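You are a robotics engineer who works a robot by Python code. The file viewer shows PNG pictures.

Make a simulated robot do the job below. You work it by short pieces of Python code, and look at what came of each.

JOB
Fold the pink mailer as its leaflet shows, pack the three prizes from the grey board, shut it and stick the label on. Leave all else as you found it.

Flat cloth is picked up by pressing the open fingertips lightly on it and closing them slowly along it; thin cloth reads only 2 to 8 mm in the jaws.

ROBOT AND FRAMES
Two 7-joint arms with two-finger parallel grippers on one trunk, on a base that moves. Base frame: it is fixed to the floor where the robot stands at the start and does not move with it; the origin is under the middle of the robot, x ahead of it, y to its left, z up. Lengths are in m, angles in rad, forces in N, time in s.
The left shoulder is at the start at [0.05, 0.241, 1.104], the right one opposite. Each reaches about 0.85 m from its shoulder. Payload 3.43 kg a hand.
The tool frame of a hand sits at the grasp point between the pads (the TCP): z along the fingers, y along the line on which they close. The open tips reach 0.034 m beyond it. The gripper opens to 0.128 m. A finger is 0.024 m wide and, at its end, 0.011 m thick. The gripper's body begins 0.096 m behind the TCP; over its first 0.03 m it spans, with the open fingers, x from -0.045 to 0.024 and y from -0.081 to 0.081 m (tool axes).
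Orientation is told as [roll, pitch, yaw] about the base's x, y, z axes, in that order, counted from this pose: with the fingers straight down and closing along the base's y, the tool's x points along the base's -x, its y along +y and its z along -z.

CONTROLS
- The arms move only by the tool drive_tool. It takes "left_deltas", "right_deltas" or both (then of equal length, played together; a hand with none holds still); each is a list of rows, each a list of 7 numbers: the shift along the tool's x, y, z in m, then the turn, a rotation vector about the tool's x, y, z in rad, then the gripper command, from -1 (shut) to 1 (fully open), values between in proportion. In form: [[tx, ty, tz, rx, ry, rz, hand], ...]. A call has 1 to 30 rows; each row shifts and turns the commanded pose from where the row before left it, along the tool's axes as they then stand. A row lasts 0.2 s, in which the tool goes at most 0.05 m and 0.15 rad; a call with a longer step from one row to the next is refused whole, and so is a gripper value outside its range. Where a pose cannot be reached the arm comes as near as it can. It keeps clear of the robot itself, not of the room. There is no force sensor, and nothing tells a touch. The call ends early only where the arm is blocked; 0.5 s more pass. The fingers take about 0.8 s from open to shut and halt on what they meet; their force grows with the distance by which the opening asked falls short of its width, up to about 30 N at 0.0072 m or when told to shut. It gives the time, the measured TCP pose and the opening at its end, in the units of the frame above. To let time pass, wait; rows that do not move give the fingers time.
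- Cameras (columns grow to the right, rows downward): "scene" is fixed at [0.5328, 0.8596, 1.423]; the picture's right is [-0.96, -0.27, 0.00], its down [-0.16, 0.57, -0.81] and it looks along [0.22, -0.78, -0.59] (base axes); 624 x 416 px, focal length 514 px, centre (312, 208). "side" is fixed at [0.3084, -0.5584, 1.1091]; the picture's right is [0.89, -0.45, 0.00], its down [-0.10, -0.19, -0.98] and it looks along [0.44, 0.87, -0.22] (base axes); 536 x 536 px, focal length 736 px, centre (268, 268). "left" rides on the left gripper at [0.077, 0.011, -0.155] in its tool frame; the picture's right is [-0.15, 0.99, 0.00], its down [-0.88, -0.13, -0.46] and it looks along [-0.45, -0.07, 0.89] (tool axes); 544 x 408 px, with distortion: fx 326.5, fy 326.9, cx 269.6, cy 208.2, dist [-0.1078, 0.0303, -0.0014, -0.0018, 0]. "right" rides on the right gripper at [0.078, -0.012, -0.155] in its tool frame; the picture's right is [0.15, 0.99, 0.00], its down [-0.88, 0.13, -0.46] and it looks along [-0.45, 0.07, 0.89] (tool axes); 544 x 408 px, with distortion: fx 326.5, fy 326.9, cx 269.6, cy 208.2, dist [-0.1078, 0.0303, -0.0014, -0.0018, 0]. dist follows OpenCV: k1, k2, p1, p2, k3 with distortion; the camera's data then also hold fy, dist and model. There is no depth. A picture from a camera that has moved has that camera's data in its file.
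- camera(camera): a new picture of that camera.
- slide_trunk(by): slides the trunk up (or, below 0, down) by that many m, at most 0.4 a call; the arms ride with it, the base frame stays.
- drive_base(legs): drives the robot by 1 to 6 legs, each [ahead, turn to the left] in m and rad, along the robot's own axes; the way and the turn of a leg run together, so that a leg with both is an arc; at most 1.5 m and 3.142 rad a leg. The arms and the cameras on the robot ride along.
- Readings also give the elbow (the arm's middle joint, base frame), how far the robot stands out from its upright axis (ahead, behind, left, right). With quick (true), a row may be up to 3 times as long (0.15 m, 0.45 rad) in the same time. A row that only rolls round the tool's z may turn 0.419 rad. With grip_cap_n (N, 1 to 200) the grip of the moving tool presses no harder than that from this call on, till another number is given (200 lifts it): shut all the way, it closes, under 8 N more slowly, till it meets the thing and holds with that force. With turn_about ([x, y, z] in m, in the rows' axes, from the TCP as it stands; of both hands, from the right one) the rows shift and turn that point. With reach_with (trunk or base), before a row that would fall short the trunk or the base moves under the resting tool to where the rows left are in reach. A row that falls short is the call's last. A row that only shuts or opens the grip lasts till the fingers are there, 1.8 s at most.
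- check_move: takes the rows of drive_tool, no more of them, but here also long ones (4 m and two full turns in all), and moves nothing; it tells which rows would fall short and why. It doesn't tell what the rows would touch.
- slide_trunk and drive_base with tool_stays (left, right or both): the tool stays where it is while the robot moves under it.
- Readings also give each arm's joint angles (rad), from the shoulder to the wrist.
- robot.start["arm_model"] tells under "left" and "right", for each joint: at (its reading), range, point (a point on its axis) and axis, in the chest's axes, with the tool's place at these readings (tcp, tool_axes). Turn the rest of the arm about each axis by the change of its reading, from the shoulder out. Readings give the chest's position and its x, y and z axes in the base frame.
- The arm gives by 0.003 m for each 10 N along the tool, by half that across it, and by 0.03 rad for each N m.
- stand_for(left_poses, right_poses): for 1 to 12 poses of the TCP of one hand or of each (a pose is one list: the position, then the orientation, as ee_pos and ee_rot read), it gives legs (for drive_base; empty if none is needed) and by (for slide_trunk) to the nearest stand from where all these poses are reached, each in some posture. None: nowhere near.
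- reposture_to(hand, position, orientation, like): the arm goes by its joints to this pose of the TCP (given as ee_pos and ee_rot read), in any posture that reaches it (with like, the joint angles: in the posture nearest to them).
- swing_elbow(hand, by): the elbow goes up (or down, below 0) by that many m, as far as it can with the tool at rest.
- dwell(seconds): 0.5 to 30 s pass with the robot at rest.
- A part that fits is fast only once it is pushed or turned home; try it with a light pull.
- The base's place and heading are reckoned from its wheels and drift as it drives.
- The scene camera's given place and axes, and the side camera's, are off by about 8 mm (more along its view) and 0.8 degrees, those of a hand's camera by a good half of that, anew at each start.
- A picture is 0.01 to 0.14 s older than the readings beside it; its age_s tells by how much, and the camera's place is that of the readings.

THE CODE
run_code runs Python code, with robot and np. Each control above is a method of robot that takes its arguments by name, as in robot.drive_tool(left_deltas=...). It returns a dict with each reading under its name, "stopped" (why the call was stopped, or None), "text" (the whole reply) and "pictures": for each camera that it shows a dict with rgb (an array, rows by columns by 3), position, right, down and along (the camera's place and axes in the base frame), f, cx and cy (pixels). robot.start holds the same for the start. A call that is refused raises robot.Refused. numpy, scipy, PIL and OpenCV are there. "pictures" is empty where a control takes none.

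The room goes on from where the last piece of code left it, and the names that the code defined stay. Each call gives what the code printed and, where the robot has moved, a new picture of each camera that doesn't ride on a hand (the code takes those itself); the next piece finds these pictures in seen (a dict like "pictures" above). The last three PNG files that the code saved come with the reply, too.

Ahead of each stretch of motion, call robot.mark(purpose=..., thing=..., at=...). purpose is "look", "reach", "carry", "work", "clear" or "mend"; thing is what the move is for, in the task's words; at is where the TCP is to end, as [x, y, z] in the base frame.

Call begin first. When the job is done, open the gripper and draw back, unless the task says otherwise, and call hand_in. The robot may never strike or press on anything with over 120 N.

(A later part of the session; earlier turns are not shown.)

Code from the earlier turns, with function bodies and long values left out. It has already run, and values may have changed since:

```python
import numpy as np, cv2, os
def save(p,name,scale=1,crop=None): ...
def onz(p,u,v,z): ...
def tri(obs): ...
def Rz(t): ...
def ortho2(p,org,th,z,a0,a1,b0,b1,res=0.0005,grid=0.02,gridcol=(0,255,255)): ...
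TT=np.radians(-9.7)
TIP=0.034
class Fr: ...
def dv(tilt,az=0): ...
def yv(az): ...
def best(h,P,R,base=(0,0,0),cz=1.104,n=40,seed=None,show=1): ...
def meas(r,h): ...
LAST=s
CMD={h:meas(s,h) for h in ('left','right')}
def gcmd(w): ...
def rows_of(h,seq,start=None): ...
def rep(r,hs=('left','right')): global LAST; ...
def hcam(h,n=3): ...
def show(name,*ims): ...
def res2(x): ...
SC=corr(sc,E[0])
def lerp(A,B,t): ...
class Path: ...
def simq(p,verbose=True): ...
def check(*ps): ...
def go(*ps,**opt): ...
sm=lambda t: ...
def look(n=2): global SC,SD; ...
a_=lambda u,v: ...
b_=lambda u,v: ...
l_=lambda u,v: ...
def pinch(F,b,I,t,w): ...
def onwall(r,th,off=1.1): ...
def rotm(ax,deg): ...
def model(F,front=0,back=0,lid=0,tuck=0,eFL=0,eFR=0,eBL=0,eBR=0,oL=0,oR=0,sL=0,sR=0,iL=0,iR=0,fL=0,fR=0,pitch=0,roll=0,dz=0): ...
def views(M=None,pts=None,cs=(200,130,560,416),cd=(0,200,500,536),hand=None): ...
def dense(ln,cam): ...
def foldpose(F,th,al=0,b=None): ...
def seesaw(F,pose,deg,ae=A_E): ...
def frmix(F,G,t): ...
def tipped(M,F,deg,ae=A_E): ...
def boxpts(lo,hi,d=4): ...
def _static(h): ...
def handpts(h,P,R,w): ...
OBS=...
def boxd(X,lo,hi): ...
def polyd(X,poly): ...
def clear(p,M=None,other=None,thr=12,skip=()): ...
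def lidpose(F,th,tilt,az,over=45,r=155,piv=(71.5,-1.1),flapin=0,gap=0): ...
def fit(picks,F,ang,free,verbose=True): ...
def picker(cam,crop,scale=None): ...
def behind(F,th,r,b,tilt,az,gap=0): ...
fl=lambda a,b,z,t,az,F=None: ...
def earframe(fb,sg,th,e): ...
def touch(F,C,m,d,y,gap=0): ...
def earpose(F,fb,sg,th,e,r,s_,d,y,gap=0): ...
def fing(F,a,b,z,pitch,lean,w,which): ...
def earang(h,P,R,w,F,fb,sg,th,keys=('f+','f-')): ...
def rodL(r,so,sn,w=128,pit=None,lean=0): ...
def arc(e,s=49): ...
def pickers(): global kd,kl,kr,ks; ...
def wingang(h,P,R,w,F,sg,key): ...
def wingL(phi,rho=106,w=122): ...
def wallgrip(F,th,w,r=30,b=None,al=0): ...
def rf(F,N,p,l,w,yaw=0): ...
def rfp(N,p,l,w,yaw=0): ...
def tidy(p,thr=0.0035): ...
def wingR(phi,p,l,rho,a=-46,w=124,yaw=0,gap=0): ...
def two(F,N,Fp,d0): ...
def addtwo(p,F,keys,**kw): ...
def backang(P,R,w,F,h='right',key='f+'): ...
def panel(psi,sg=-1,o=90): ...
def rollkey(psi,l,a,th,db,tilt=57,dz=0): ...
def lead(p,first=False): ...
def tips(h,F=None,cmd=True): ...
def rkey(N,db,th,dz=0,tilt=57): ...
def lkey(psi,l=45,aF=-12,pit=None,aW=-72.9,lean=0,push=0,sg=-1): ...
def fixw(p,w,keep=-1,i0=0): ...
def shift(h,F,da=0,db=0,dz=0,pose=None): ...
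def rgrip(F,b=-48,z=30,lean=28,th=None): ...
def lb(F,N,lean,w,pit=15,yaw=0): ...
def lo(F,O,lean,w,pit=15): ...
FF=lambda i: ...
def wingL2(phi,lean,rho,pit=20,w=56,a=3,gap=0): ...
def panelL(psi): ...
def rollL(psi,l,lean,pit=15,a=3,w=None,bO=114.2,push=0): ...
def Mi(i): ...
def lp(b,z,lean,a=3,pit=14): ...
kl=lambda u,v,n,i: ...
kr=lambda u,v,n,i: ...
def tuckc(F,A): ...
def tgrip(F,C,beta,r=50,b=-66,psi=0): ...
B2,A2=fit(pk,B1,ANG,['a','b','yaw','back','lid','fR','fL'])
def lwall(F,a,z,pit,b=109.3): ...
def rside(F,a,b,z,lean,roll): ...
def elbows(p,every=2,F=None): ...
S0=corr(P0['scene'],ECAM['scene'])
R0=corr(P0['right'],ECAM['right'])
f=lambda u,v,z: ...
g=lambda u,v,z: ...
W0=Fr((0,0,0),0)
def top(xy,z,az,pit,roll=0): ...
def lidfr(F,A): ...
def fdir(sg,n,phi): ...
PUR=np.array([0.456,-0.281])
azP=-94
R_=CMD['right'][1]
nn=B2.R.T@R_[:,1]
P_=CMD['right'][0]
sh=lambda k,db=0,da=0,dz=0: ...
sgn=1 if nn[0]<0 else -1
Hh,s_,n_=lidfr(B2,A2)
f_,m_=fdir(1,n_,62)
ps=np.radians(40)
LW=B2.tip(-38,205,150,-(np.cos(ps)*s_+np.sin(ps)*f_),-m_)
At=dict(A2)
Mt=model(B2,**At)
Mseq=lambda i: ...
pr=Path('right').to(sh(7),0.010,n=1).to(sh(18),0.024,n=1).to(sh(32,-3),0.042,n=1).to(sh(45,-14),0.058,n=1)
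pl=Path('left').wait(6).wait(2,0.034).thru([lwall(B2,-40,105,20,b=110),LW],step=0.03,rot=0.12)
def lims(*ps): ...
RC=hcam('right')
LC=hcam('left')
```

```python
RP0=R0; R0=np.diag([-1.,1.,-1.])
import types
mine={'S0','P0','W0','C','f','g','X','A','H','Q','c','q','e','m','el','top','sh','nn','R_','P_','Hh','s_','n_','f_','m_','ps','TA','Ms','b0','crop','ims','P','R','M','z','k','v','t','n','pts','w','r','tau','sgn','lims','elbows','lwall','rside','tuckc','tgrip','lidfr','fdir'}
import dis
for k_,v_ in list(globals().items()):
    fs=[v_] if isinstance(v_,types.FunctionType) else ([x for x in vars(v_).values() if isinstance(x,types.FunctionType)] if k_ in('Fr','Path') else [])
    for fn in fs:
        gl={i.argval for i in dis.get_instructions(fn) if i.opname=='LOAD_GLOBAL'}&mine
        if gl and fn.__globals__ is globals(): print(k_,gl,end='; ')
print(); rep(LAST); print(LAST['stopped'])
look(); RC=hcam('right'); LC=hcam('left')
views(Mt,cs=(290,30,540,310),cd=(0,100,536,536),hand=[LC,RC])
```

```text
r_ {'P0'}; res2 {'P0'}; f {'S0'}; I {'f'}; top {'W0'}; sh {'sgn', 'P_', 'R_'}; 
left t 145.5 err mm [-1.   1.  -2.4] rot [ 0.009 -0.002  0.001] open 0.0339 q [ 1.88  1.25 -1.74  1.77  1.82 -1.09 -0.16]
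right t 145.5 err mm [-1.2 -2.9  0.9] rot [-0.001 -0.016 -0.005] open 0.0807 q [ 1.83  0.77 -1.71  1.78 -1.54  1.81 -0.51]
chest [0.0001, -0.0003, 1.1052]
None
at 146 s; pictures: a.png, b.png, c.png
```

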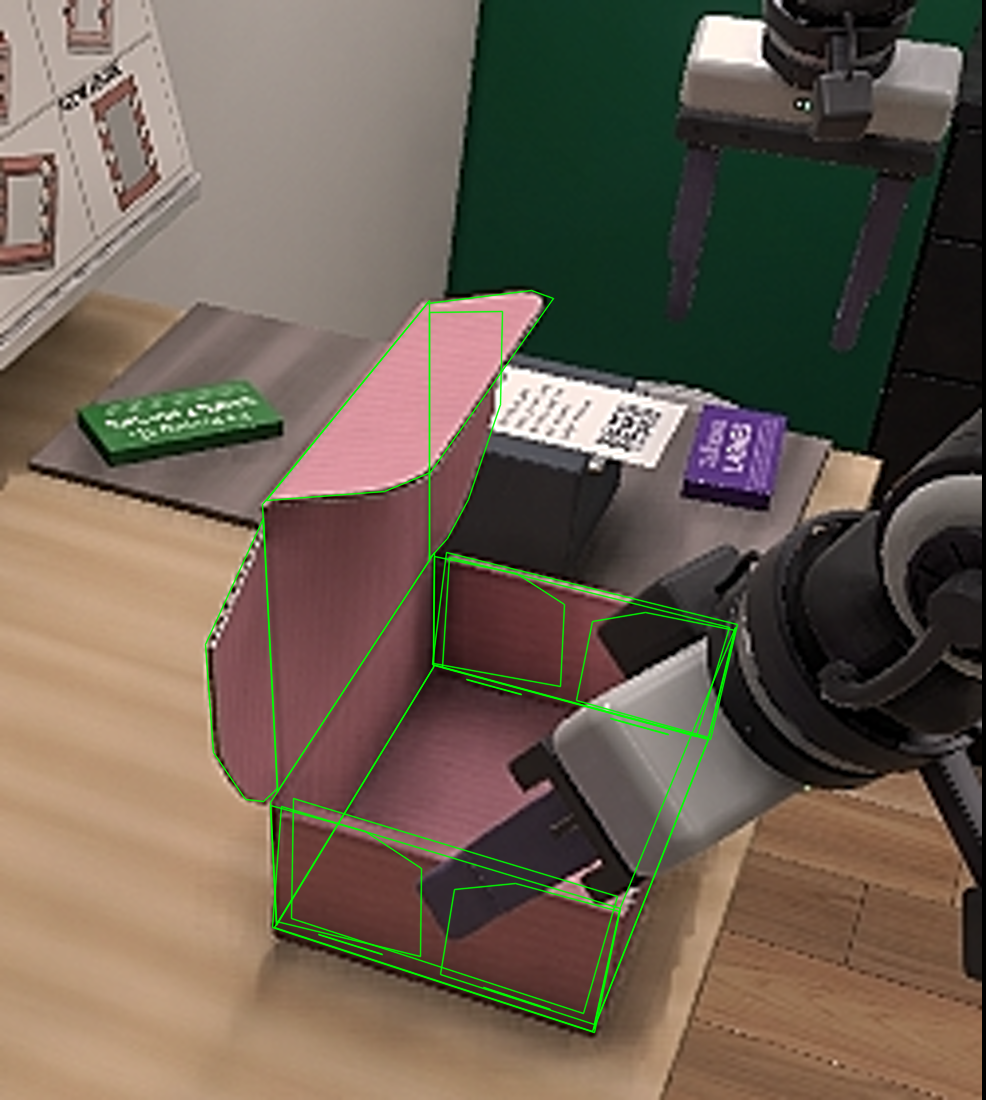

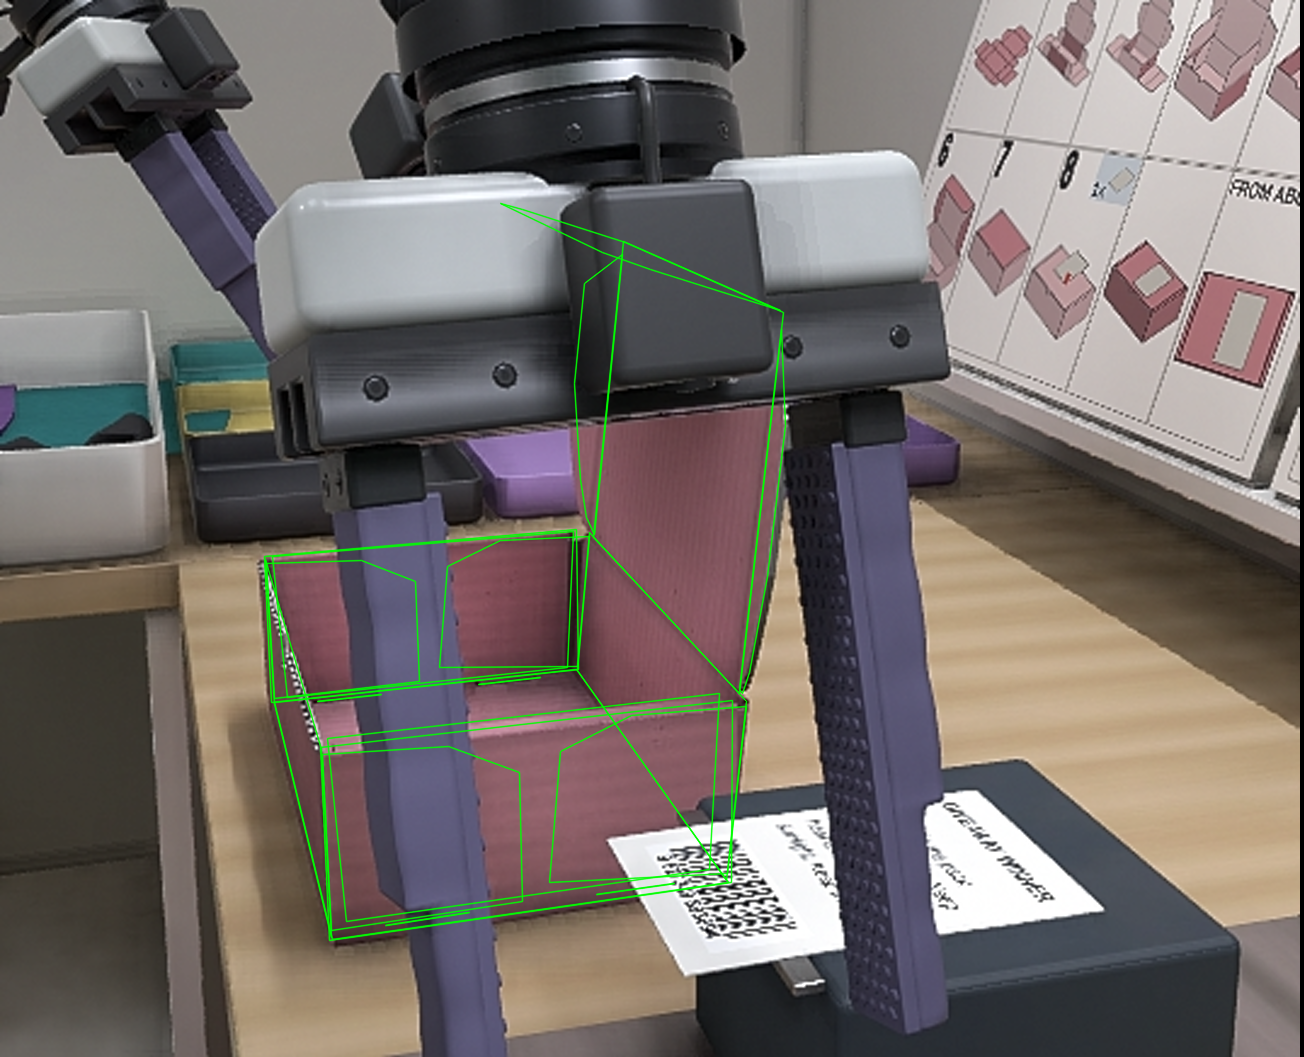

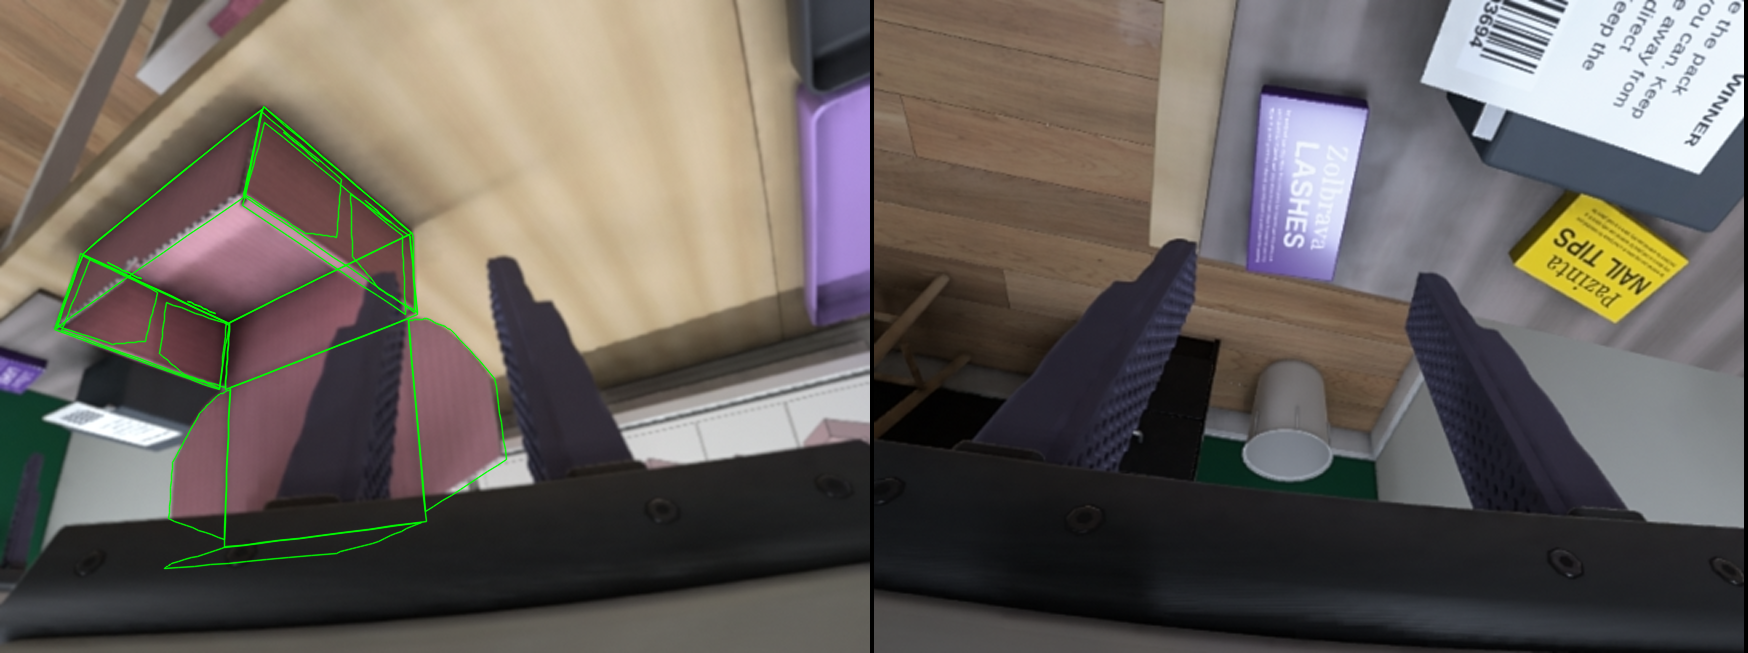

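```python
RCP=RC; SCP=SC
save(RC,'a.png',4,(210,20,544,230))
show('b.png',ortho2(RC,(0,0),0,0.821,0.40,0.72,-0.40,-0.16,0.0003))
save(SC,'c.png',12,(440,115,510,170))
```

```text
at 146 s; pictures: a.png, b.png, c.png
```

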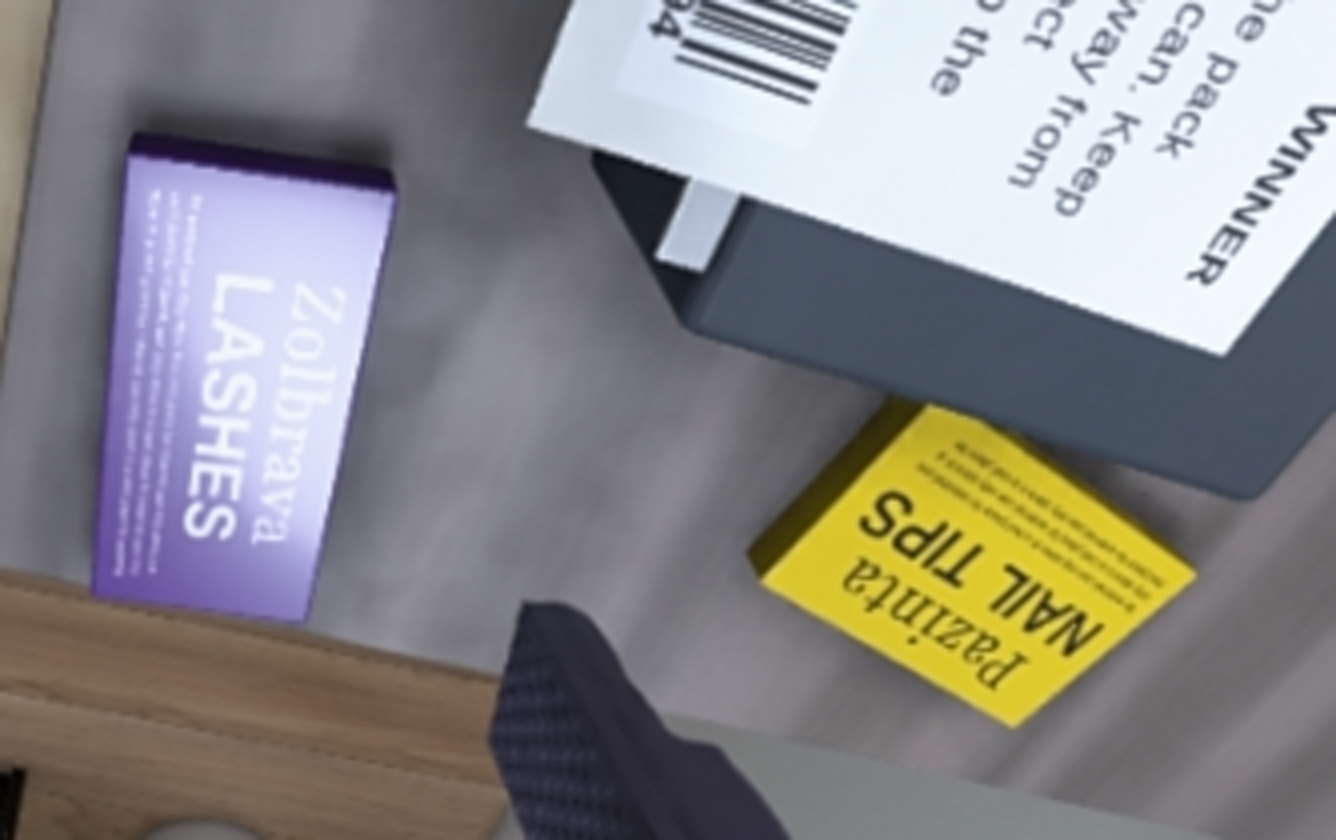

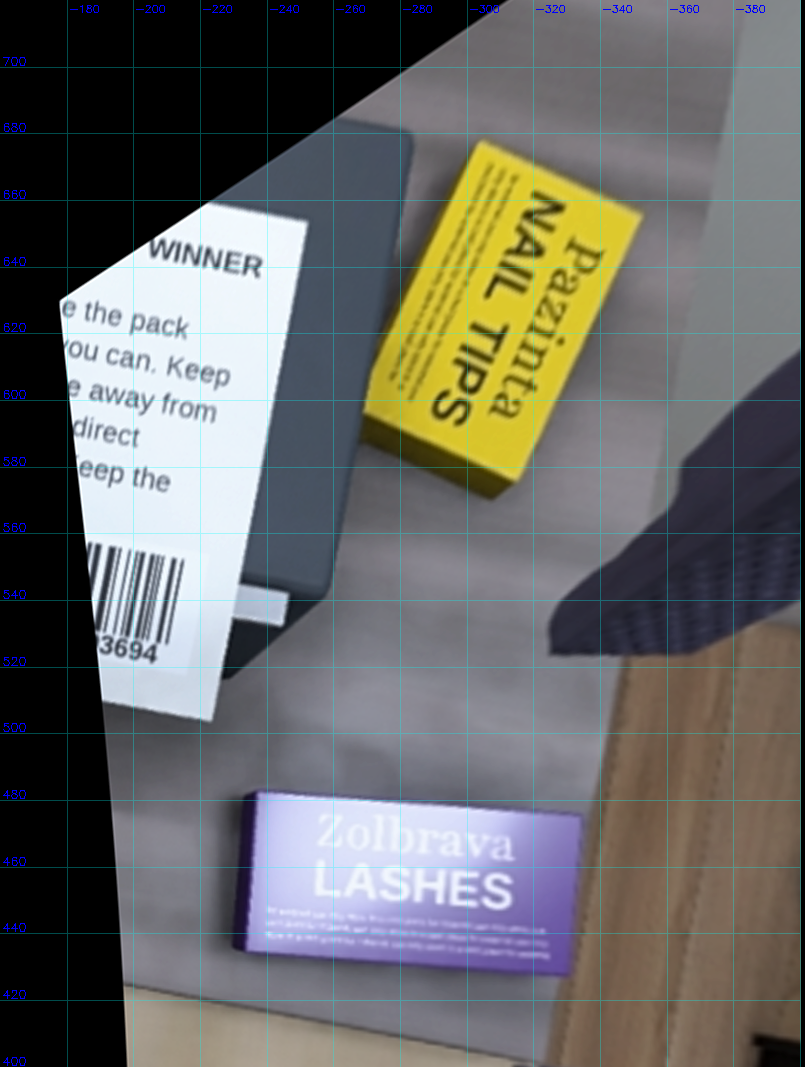

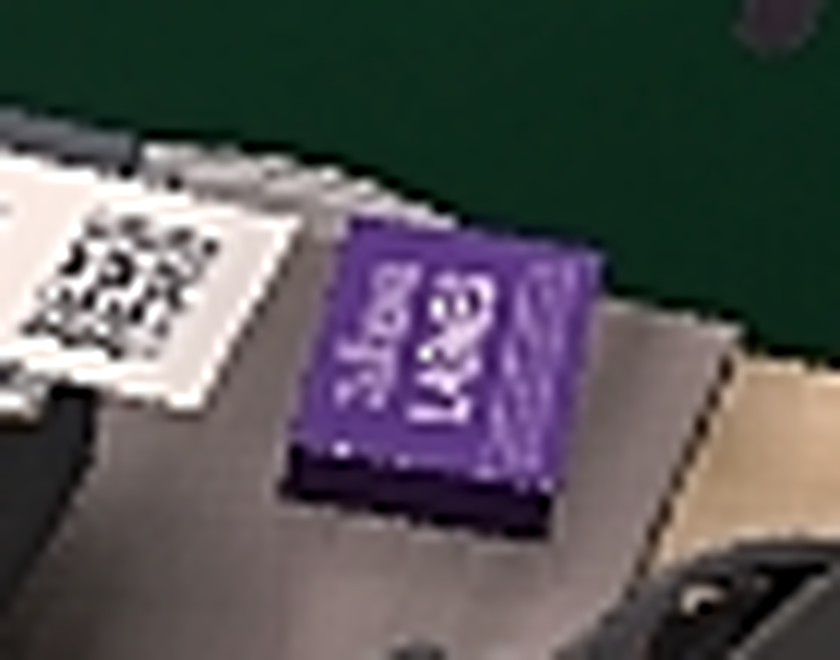

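```python
hs=lambda u,v:(SCP,440+u/12,115+v/12); hr=lambda u,v:(RCP,210+u/4,20+v/4)
for n_,a_,b_ in [('pur top',(290,442),(396,190)),('pur top',(555,485),(128,153)),('pur top',(352,216),(307,621)),('pur top',(603,255),(92,597)),('pur bot',(280,497),(391,170)),('pur bot',(547,538),(133,131)),('label',(300,218),(527,124))]:
    X,e=tri([hs(*a_),hr(*b_)]); print(n_,np.round(X,4),np.round(e,4))
s0=lambda u,v:(S0,270+u/6,80+v/6)
for n_,a_,b_ in [('yel',(682,287),(1197,575)),('yel',(755,237),(1015,728)),('label far',(868,252),(1226,356)),('disp back right',(815,222),(1252,500)),('disp front right',(1090,280),(685,322))]:
    X,e=tri([s0(*a_),hr(*b_)]); print(n_,np.round(X,4),np.round(e,4),'T',np.round(X@Rz(TT),4))
for z in (0.820,0.822,0.824): print(z,[np.round(onz(*hr(*p),z)[:2]*1000,1).tolist() for p in [(396,190),(128,153),(92,597),(307,621)]],[np.round(onz(*hr(*p),z)[:2]*1000,1).tolist() for p in [(1197,575),(1015,728),(762,581)]])
print('bottom',[np.round(onz(*hr(*p),0.806)[:2]*1000,1).tolist() for p in [(391,170),(133,131),(748,552)]])
```

```text
pur top [ 0.4836 -0.2377  0.8175] [0.0006 0.0006]
pur top [ 0.4349 -0.2341  0.8185] [0.0003 0.0003]
pur top [ 0.4765 -0.3378  0.8161] [0.0002 0.0002]
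pur top [ 0.4271 -0.3341  0.8167] [0.0002 0.0002]
pur bot [ 0.4835 -0.2383  0.8051] [0.0004 0.0004]
pur bot [ 0.4345 -0.2338  0.8071] [0. 0.]
label [ 0.4915 -0.2058  0.881 ] [0.0004 0.0004]
yel [ 0.6832 -0.3074  0.8149] [0.0003 0.0003] T [ 0.7253 -0.1879  0.8149]
yel [ 0.6602 -0.3567  0.8166] [0.0005 0.0005] T [ 0.7109 -0.2403  0.8166]
label far [ 0.6038 -0.2277  0.8808] [0.0004 0.0004] T [ 0.6335 -0.1227  0.8808]
disp back right [ 0.6268 -0.2536  0.8772] [0.0009 0.0009] T [ 0.6606 -0.1443  0.8772]
disp front right [ 0.521  -0.2321  0.8788] [0.0011 0.0011] T [ 0.5527 -0.141   0.8788]
0.82 [[482.8, -236.8], [434.7, -233.6], [427.2, -331.7], [476.0, -334.8]] [[678.7, -304.4], [656.7, -353.4], [576.6, -315.4]]
0.822 [[482.5, -236.1], [434.8, -232.9], [427.5, -330.2], [475.8, -333.3]] [[676.8, -303.1], [655.0, -351.7], [575.5, -314.0]]
0.824 [[482.3, -235.4], [435.0, -232.3], [427.7, -328.7], [475.6, -331.7]] [[674.9, -301.9], [653.3, -350.0], [574.5, -312.6]]
bottom [[483.0, -237.9], [434.4, -234.2], [577.8, -317.1]]
at 146 s; pictures: none, as the robot has not moved
```

```python
OBS['disp']=((0.552,-0.146,0.8),(0.665,-0.026,0.881)); OBS['label']=((0.517,-0.125,0.879),(0.636,-0.044,0.883))
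def cuboid(c,az,L,Wd,z0,z1):
    u=np.array([np.cos(np.radians(az)),np.sin(np.radians(az))]); v=np.array([-u[1],u[0]])
    return np.array([[*(np.array(c)+u*x+v*y),z] for x in np.linspace(-L/2,L/2,21) for y in np.linspace(-Wd/2,Wd/2,11) for z in (z0,z1)])
def intool(X,pose): return (X-pose[0])@pose[1]
def clearobj(p,Xt,M,thr=18,skip=()):
    out={}
    for i,(P,R,w) in enumerate(p.seq):
        X=P+Xt@R.T; XT=X@Rz(TT); c=[(n,boxd(XT,*b).min()) for n,b in OBS.items()]+[(n,polyd(X,v).min()) for n,v in M.items() if not n.startswith('slot')]
        for n,d in c:
            if d*1000<thr and n not in skip: out.setdefault(n,[]).append((i,int(round(d*1000))))
    for k,v in out.items(): print('   load',k,v)
def inbox(a,b,z,pit,daz=0,roll=0,F=None):
    F=F or B2; X=F.p(a,b,z); return top(X[:2],X[2],np.degrees(F.th)+daz,pit,roll)
PUR=np.array([0.4552,-0.2853]); azP=-94.2
gP=top(PUR+(0.0004,0.005),0.8098,azP,16)
pr=Path('right').to(top(PUR+(0.0004,0.006),0.865,azP,16),0.076,n=1).to(top(PUR+(0.0004,0.005),0.830,azP,16),0.070,n=1).to(gP,0.066,n=1).wait(1,0.0).wait(2)
clear(pr,Mt,None,thr=20,skip=('board','table'))
p2=Path('right'); p2.cur=(*gP,0.0)
p2.thru([inbox(-30,-372,92,16,-78),inbox(-40,-260,118,16,-45),inbox(-26,-110,114,16,-10),inbox(-9,-48,100,16),inbox(-5,-48,24,16)],step=0.042,rot=0.14).to(inbox(-5,-48,5,16),n=1)
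p2.seq=[(P,R,0.0485) for P,R,w in p2.seq]
XP=intool(cuboid(PUR,azP,0.098,0.049,0.806,0.818),gP)
print(len(p2)); clear(p2,Mt,None,thr=20,skip=('board','table')); clearobj(p2,XP,Mt,skip=('board','table')); elbows(p2,3)
```

```text
right ('f+', 'disp') [(2, 18)]
15
   right ('f+', 'label') [(2, 17)]
   right ('f-', 'iR') [(13, 16), (14, 16)]
   right ('f+', 'floor') [(14, 2)]
   right ('f-', 'floor') [(14, 2)]
   load label [(1, 13), (2, 17)]
   load floor [(14, 1)]
0 [ -29. -377.   47.] w 48 [ 1.75  0.77 -1.79  1.81 -1.61  1.69 -0.53] elbow [ 0.28 -0.44  1.14] cam 0.12 e 0.000
3 [ -35. -314.  106.] w 48 [ 1.9   0.64 -1.78  1.84 -1.51  1.7  -0.75] elbow [ 0.3  -0.41  1.19] cam 0.17 e 0.000
6 [ -36. -230.  116.] w 48 [ 1.94  0.44 -1.78  1.78 -1.49  1.61 -1.01] elbow [ 0.32 -0.36  1.2 ] cam 0.22 e 0.000
9 [ -27. -133.  114.] w 48 [ 1.91  0.22 -1.76  1.6  -1.51  1.51 -1.34] elbow [ 0.34 -0.29  1.2 ] cam 0.29 e 0.000
12 [ -7. -48.  63.] w 48 [ 1.78 -0.   -1.79  1.32 -1.59  1.39 -1.65] elbow [ 0.35 -0.22  1.17] cam 0.34 e 0.000
14 [ -5. -48.   5.] w 48 [ 1.68 -0.01 -1.84  1.3  -1.68  1.32 -1.62] elbow [ 0.36 -0.22  1.13] cam 0.34 e 0.000
at 146 s; pictures: none, as the robot has not moved
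```

```python
robot.mark(purpose='reach',thing='purple prize',at=[float(x) for x in gP[0]])
r=go(pr,grip_cap_n=12)
gm=meas(r,'right'); tipP=gm[0]+TIP*gm[1][:,2]; print('tips',np.round(tipP,4))
RC=hcam('right'); save(RC,'a.png',2)
```

```text
left t 148.2 err mm [-1.4  1.2 -1.9] rot [ 0.007 -0.003  0.001] open 0.0339 q [ 1.88  1.25 -1.74  1.77  1.82 -1.09 -0.16]
right t 148.2 err mm [ 1.6 -0.   1.8] rot [ 0.    -0.011  0.001] open 0.0492 q [ 1.65  0.78 -1.78  1.78 -1.69  1.64 -0.49]
chest [-0.0004, 0.0002, 1.1054]
tips [ 0.4576 -0.2803  0.8116]
at 148 s; pictures: scene, side, a.png
```

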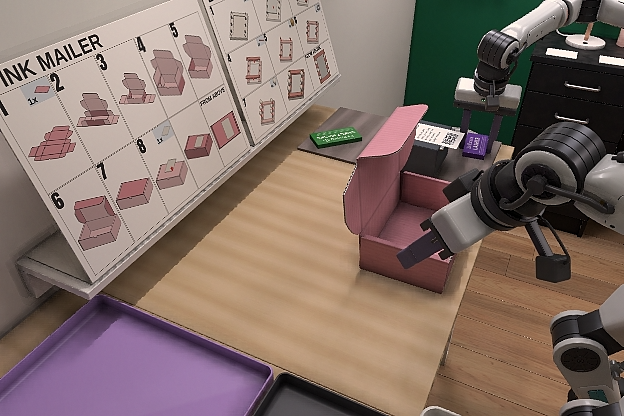

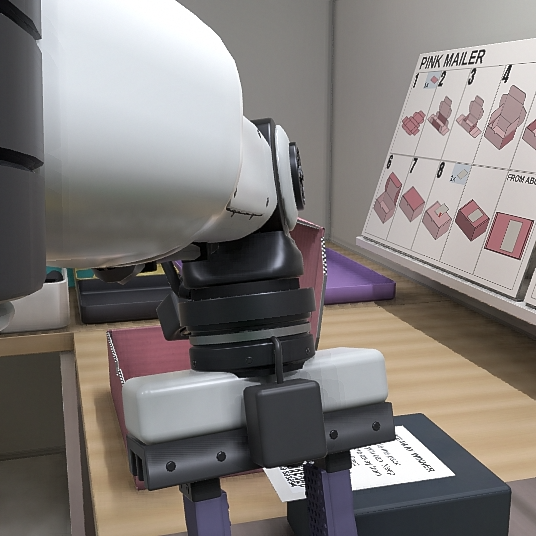

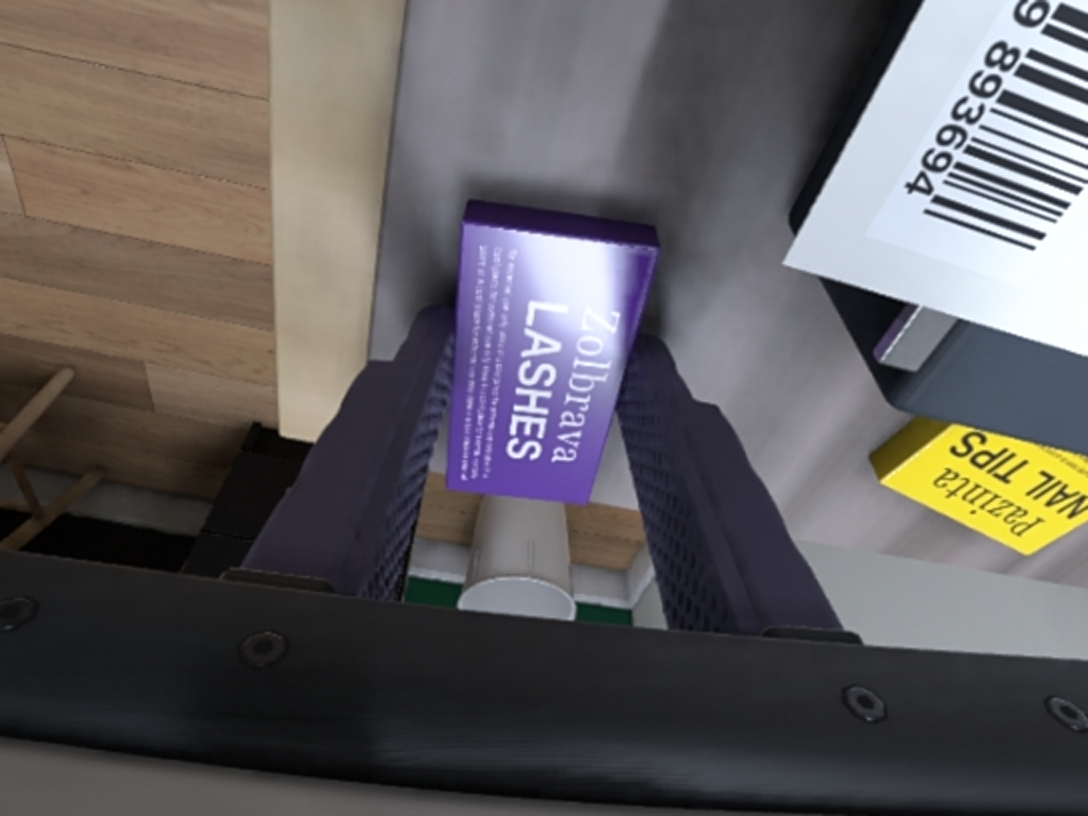

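```python
RCP2=RC
p2=Path('right')
p2.thru([inbox(-38,-380,112,16,-80),inbox(-50,-260,124,16,-48),inbox(-28,-110,116,16,-10),inbox(-9,-49,102,16),inbox(-5,-49,22,16)],step=0.042,rot=0.14).to(inbox(-5,-49,5.8,16),n=1)
p3=Path('right'); p3.seq=[(P,R,0.049) for P,R,w in p2.seq]; p3.cur=p3.seq[-1]
clear(p3,Mt,None,thr=18,skip=('board','table','floor')); clearobj(p3,XP,Mt,skip=('board','table','floor')); lims(p2)
robot.mark(purpose='carry',thing='purple prize',at=[float(x) for x in p2.cur[0]])
r=go(p2)
print(tips('right',B2,False))
look(); RC=hcam('right'); LC=hcam('left')
views(Mt,cs=(290,30,540,310),cd=(0,100,536,536),hand=[LC,RC])
```

```text
right ('f-', 'iR') [(13, 14), (14, 14)]
right 15 max step 0.0413 rot 0.1378
left t 151.6 err mm [-1.   0.9 -2. ] rot [ 0.007 -0.003  0.001] open 0.0339 q [ 1.88  1.25 -1.74  1.77  1.83 -1.1  -0.16]
right t 151.6 err mm [ 0.7 -0.4  2.2] rot [-0.003 -0.015  0.001] open 0.0489 q [ 1.61  0.01 -1.74  1.32 -1.78  1.4  -1.62]
chest [0.0006, 0.0003, 1.1029]
(array([ -3.8, -54.2,   8.2]), array([ -3.8, -44.2,   8.2]))
at 152 s; pictures: scene, side, a.png, b.png, c.png
```

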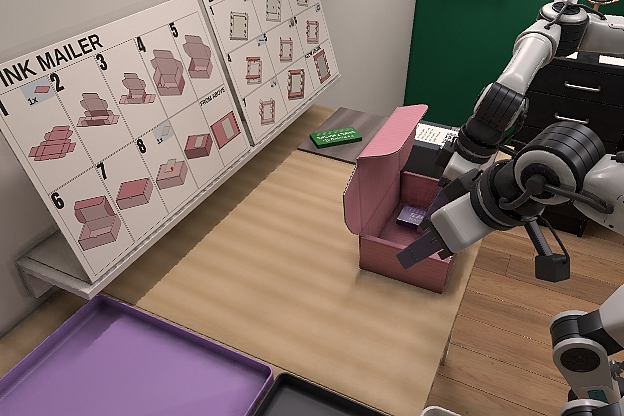

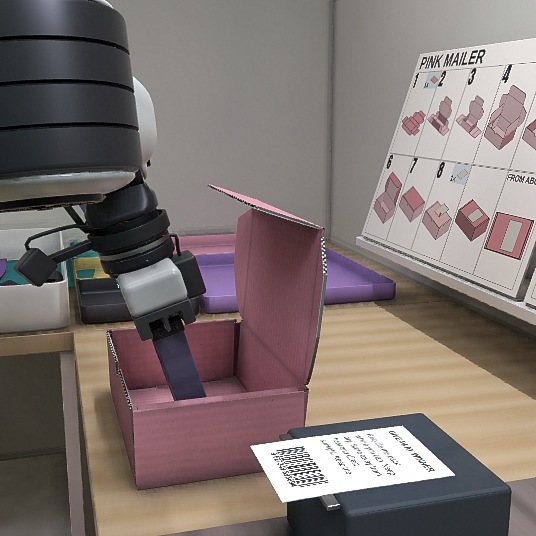

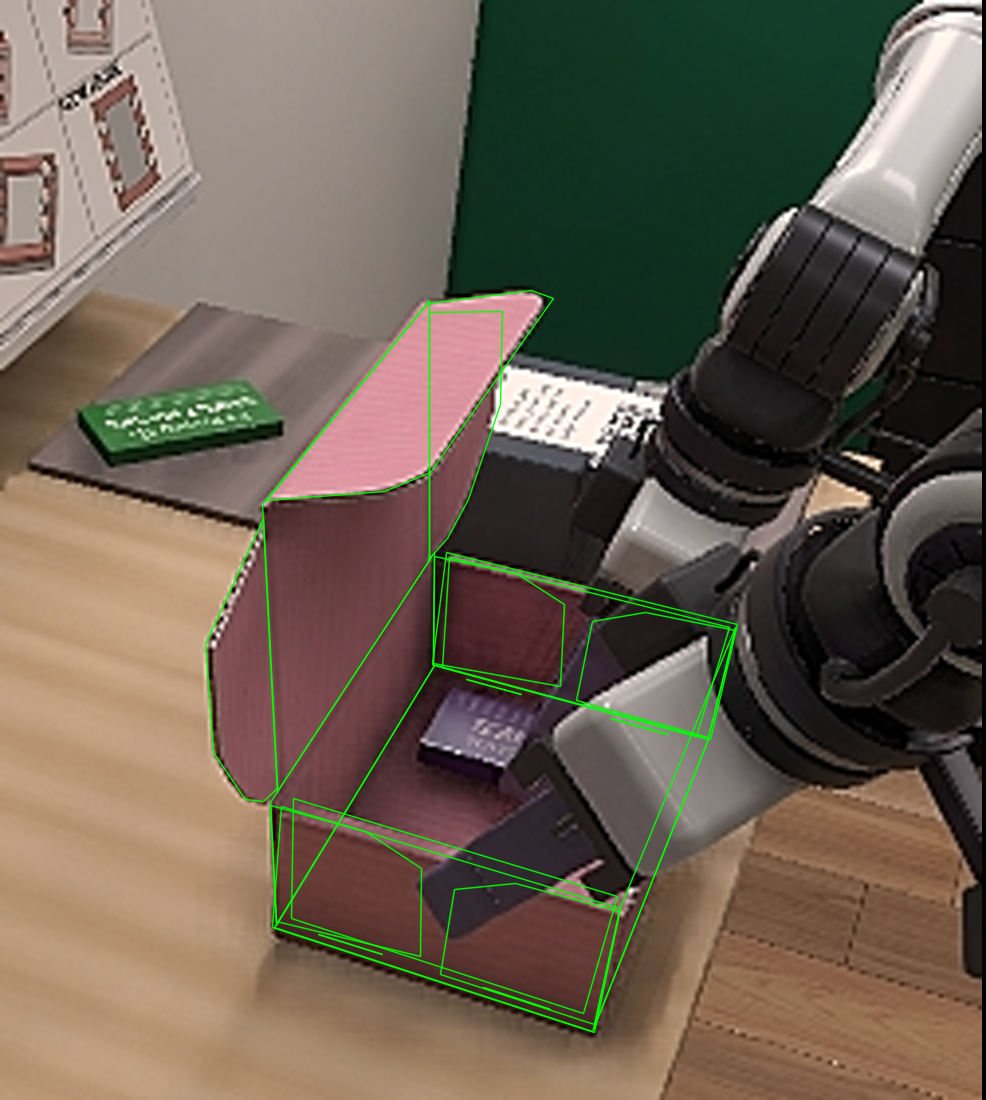

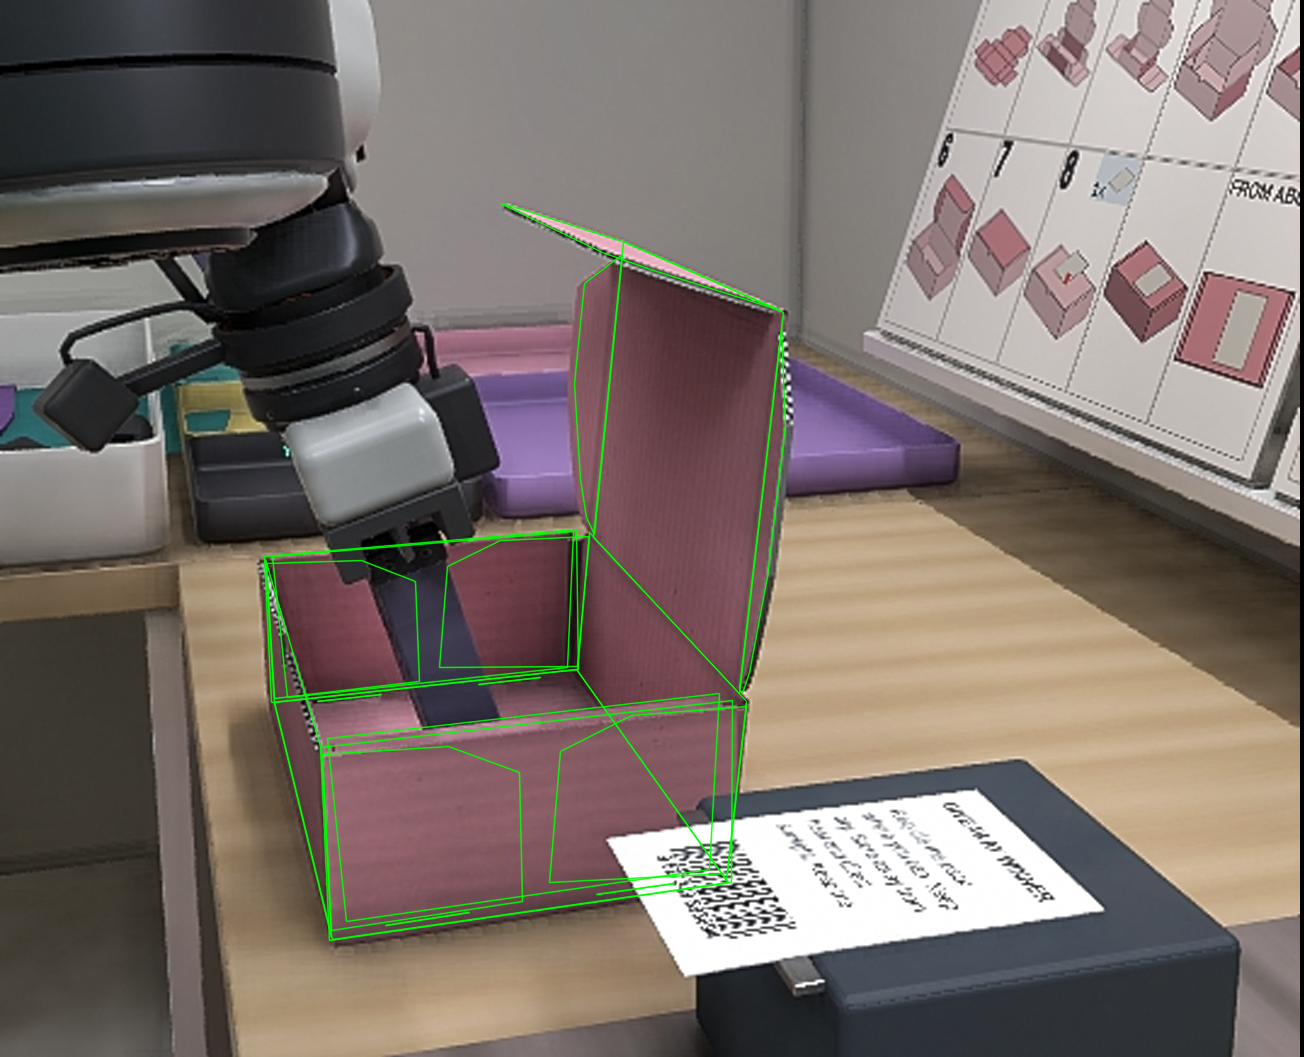

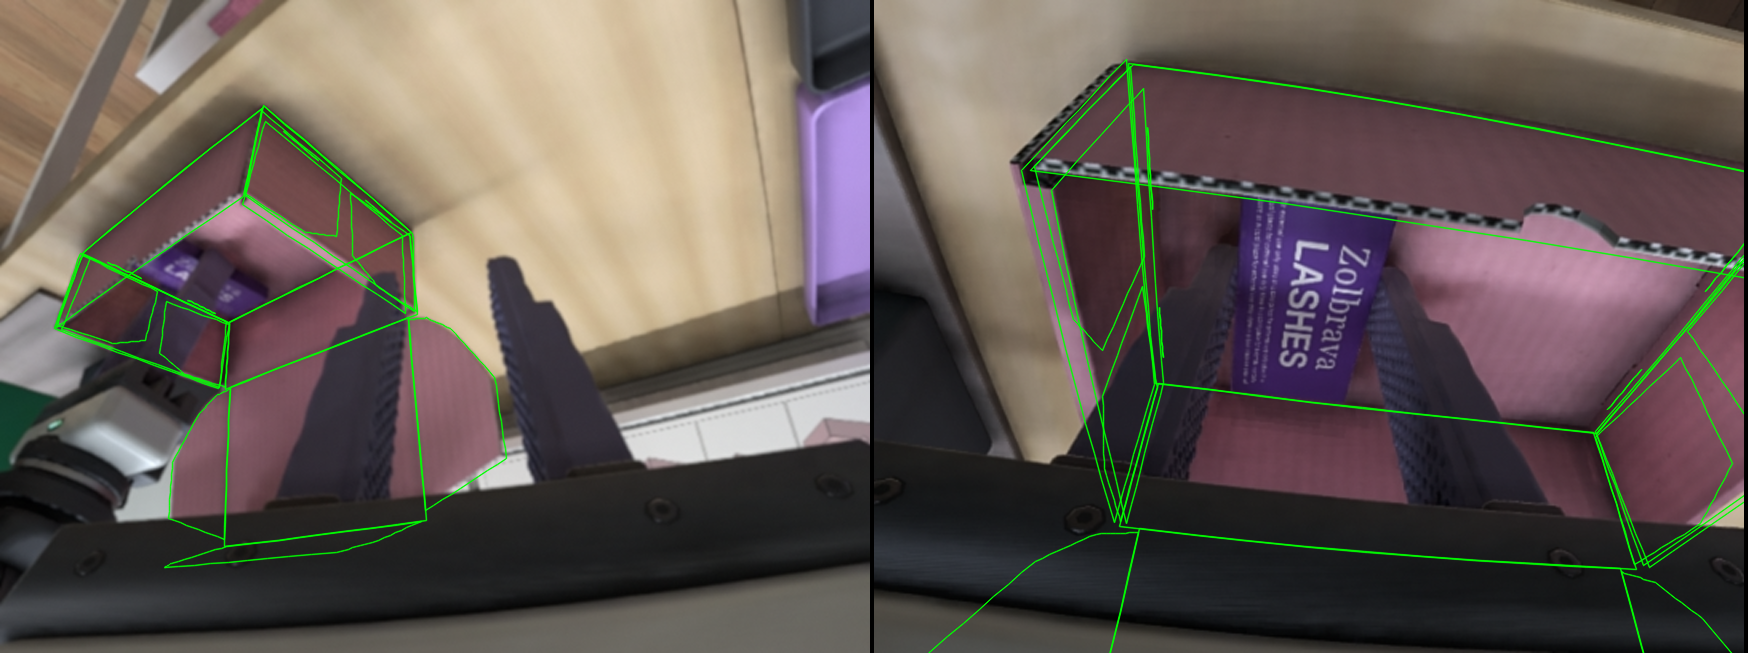

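```python
GRN=np.array([0.785,-0.232]); azG=34.5; uG=np.array([np.cos(np.radians(azG)),np.sin(np.radians(azG))])
for off in (0.010,0.018,0.026):
    for al in (34,37,40,43):
        P,R=top(GRN-off*uG,0.807+0.012*np.sin(np.radians(al)),azG,al)
        q,e,m,el=best('right',P,R)[0]
        wr=P-0.236*R[:,2]
        rows=rows_of('right',[(*lerp(CMD['right'],(P+[0,0,0.15],R),0.5),0.08),(P+[0,0,0.05],R,0.08),(P,R,0.08)])
        print(off,al,'d %.3f'%np.linalg.norm(wr-[0.05,-0.241,1.104]),np.round(q,2),'e %.4f m %.2f'%(e,m),robot.check_move(right_deltas=rows)['text'][:150])
```

```text
0.01 34 d 0.612 [1.49 0.06 1.91 0.16 1.74 1.06 2.17] e 0.0001 m 0.12 right hand would fall short: row 2, 3 (row 2: joint 7 at its end (1 is at the shoulder); short by 0.085 m and 0.192 rad; another posture of the arm re
0.01 37 d 0.604 [ 1.24  0.23 -0.35  0.44  0.82 -1.15 -0.73] e 0.0000 m 0.41 right hand would fall short: row 2, 3 (row 2: joint 7 at its end (1 is at the shoulder); short by 0.081 m and 0.175 rad; another posture of the arm re
0.01 40 d 0.597 [ 1.16  0.23 -0.22  0.56  0.75 -1.17 -0.74] e 0.0000 m 0.53 right hand would fall short: row 2, 3 (row 2: joint 7 at its end (1 is at the shoulder); short by 0.077 m and 0.175 rad; another posture of the arm re
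0.01 43 d 0.591 [ 1.15  0.37 -0.62  0.65  1.15 -1.04 -0.66] e 0.0000 m 0.62 right hand would fall short: row 2, 3 (row 2: joint 7 at its end (1 is at the shoulder); short by 0.074 m and 0.175 rad; another posture of the arm re
0.018 34 d 0.606 [ 1.27  0.09  0.27  0.41  0.2  -1.25 -0.85] e 0.0000 m 0.37 right hand would fall short: row 2, 3 (row 2: joint 7 at its end (1 is at the shoulder); short by 0.081 m and 0.192 rad; another posture of the arm re
0.018 37 d 0.598 [ 1.17  0.17 -0.05  0.55  0.55 -1.24 -0.77] e 0.0000 m 0.51 right hand would fall short: row 2, 3 (row 2: joint 7 at its end (1 is at the shoulder); short by 0.079 m and 0.175 rad; another posture of the arm re
0.018 40 d 0.591 [ 1.11  0.22 -0.14  0.64  0.69 -1.22 -0.74] e 0.0000 m 0.61 right hand would fall short: row 2, 3 (row 2: joint 7 at its end (1 is at the shoulder); short by 0.075 m and 0.175 rad; another posture of the arm re
0.018 43 d 0.585 [ 1.07  0.31 -0.33  0.72  0.9  -1.14 -0.69] e 0.0000 m 0.68 right hand would fall short: row 2, 3 (row 2: joint 7 at its end (1 is at the shoulder); short by 0.069 m and 0.175 rad; another posture of the arm re
0.026 34 d 0.600 [ 1.2   0.2  -0.17  0.52  0.62 -1.26 -0.73] e 0.0000 m 0.49 right hand would fall short: row 2, 3 (row 2: joint 7 at its end (1 is at the shoulder); short by 0.081 m and 0.175 rad; another posture of the arm re
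0.026 37 d 0.593 [ 1.13  0.2  -0.07  0.63  0.58 -1.28 -0.75] e 0.0000 m 0.60 right hand would fall short: row 2, 3 (row 2: joint 7 at its end (1 is at the shoulder); short by 0.076 m and 0.175 rad; another posture of the arm re
0.026 40 d 0.586 [ 1.12  0.37 -0.54  0.71  1.04 -1.13 -0.62] e 0.0000 m 0.68 right hand would fall short: row 2, 3 (row 2: joint 7 at its end (1 is at the shoulder); short by 0.074 m and 0.175 rad; another posture of the arm re
0.026 43 d 0.580 [ 1.18  0.51 -0.94  0.78  1.41 -0.95 -0.57] e 0.0000 m 0.74 right hand would fall short: row 2, 3 (row 2: joint 7 at its end (1 is at the shoulder); short by 0.069 m and 0.157 rad; another posture of the arm re
at 152 s; pictures: scene, side
```

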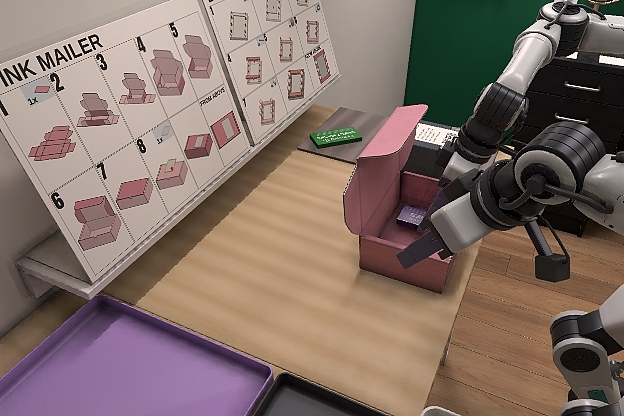

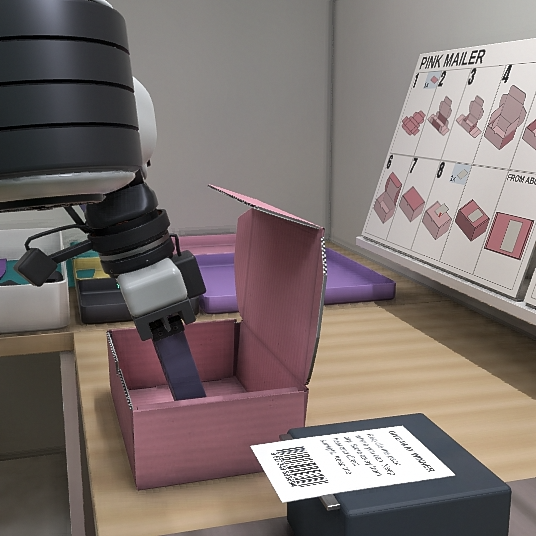

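```python
FL=np.diag([-1.,-1,1])
flip=lambda p:(p[0],p[1]@FL)
def vpose(a,b,z,pit,paz,yaw,F=None):
    "tips at box coords; fingers lean by pit toward azimuth paz (base deg); yaw = heading of the hand (base deg, 0 = camera behind)"
    F=F or B2; X=F.p(a,b,z); ax=yv(paz); Q=rotm(-ax,pit)
    return W0.tip(*(X*1000),Q@np.array([0,0,-1.]),Q@yv(yaw))
AL=39; OFF=0.018
gG=flip(top(GRN-OFF*uG,0.807+0.012*np.sin(np.radians(AL)),azG,AL))
preG=flip(top(GRN-(OFF+0.030)*uG,0.875,azG,AL)); print(B2.inv(preG[0]+TIP*preG[1][:,2]))
aB=np.degrees(B2.th)
pr=Path('right').to(inbox(-5,-49,4,16),0.059,n=1).wait(1)
pr.thru([inbox(-24,-47,95,16),vpose(-25,-140,122,16,aB+10,aB-28),vpose(70,-270,125,28,22,-92),preG],ws=[0.059,0.066,0.078,0.086],step=0.042,rot=0.145)
print(len(pr)); clear(pr,Mt,None,thr=22,skip=('floor',)); elbows(pr,3); lims(pr)
p3=Path('right'); p3.seq=pr.seq+[(*gG,0.08)]; p3.cur=p3.seq[-1]; check(p3)
```

```text
[ 254.6649 -311.1224   72.8   ]
21
   right ('f+', 'table') [(0, 3), (1, 3)]
   right ('f-', 'table') [(0, 3), (1, 3)]
   right ('f-', 'eFR') [(0, 14), (1, 14), (2, 19)]
   right ('f-', 'eBR') [(0, 18), (1, 18)]
   right ('f-', 'oR') [(0, 15), (1, 15), (2, 18), (3, 20)]
   right ('f-', 'iR') [(0, 9), (1, 9), (2, 12), (3, 15)]
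   right ('f+', 'fR') [(9, 20), (10, 22)]
   right ('f-', 'label') [(12, 21), (13, 16), (14, 12), (15, 7), (16, 2), (17, 11)]
   right ('f-', 'disp') [(13, 18), (14, 14), (15, 9), (16, 4), (17, -1), (18, 8)]
0 [ -5. -49.   4.] w 59 [ 1.61  0.01 -1.74  1.31 -1.77  1.39 -1.63] elbow [ 0.36 -0.22  1.11] cam 0.34 e 0.000
3 [-21. -56.  84.] w 60 [ 1.76  0.05 -1.67  1.41 -1.65  1.49 -1.56] elbow [ 0.36 -0.24  1.16] cam 0.33 e 0.000
6 [ -18. -132.  117.] w 66 [ 1.84  0.34 -1.66  1.67 -1.59  1.47 -1.17] elbow [ 0.34 -0.32  1.18] cam 0.25 e 0.000
9 [  14. -193.  123.] w 71 [ 1.84  0.59 -1.66  1.78 -1.62  1.37 -0.89] elbow [ 0.31 -0.4   1.17] cam 0.17 e 0.000
12 [  60. -245.  122.] w 76 [ 1.78  0.79 -1.63  1.78 -1.66  1.26 -0.67] elbow [ 0.28 -0.45  1.15] cam 0.12 e 0.000
15 [ 124. -279.  109.] w 80 [ 1.67  0.84 -1.58  1.58 -1.63  1.13 -0.51] elbow [ 0.27 -0.46  1.12] cam 0.11 e 0.000
18 [ 201. -299.   88.] w 84 [ 1.55  0.76 -1.5   1.23 -1.52  1.01 -0.44] elbow [ 0.29 -0.44  1.1 ] cam 0.12 e 0.000
20 [ 255. -311.   73.] w 86 [ 1.48  0.64 -1.43  0.9  -1.41  0.96 -0.43] elbow [ 0.31 -0.41  1.08] cam 0.15 e 0.000
right 21 max step 0.0415 rot 0.1433
right 22 rows; model: worst margin 0.41 err 0.0000 end q [ 1.38  0.47 -1.4   0.62 -1.37  0.89 -0.6 ]
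every row is in reach
at 152 s; pictures: scene, side
```

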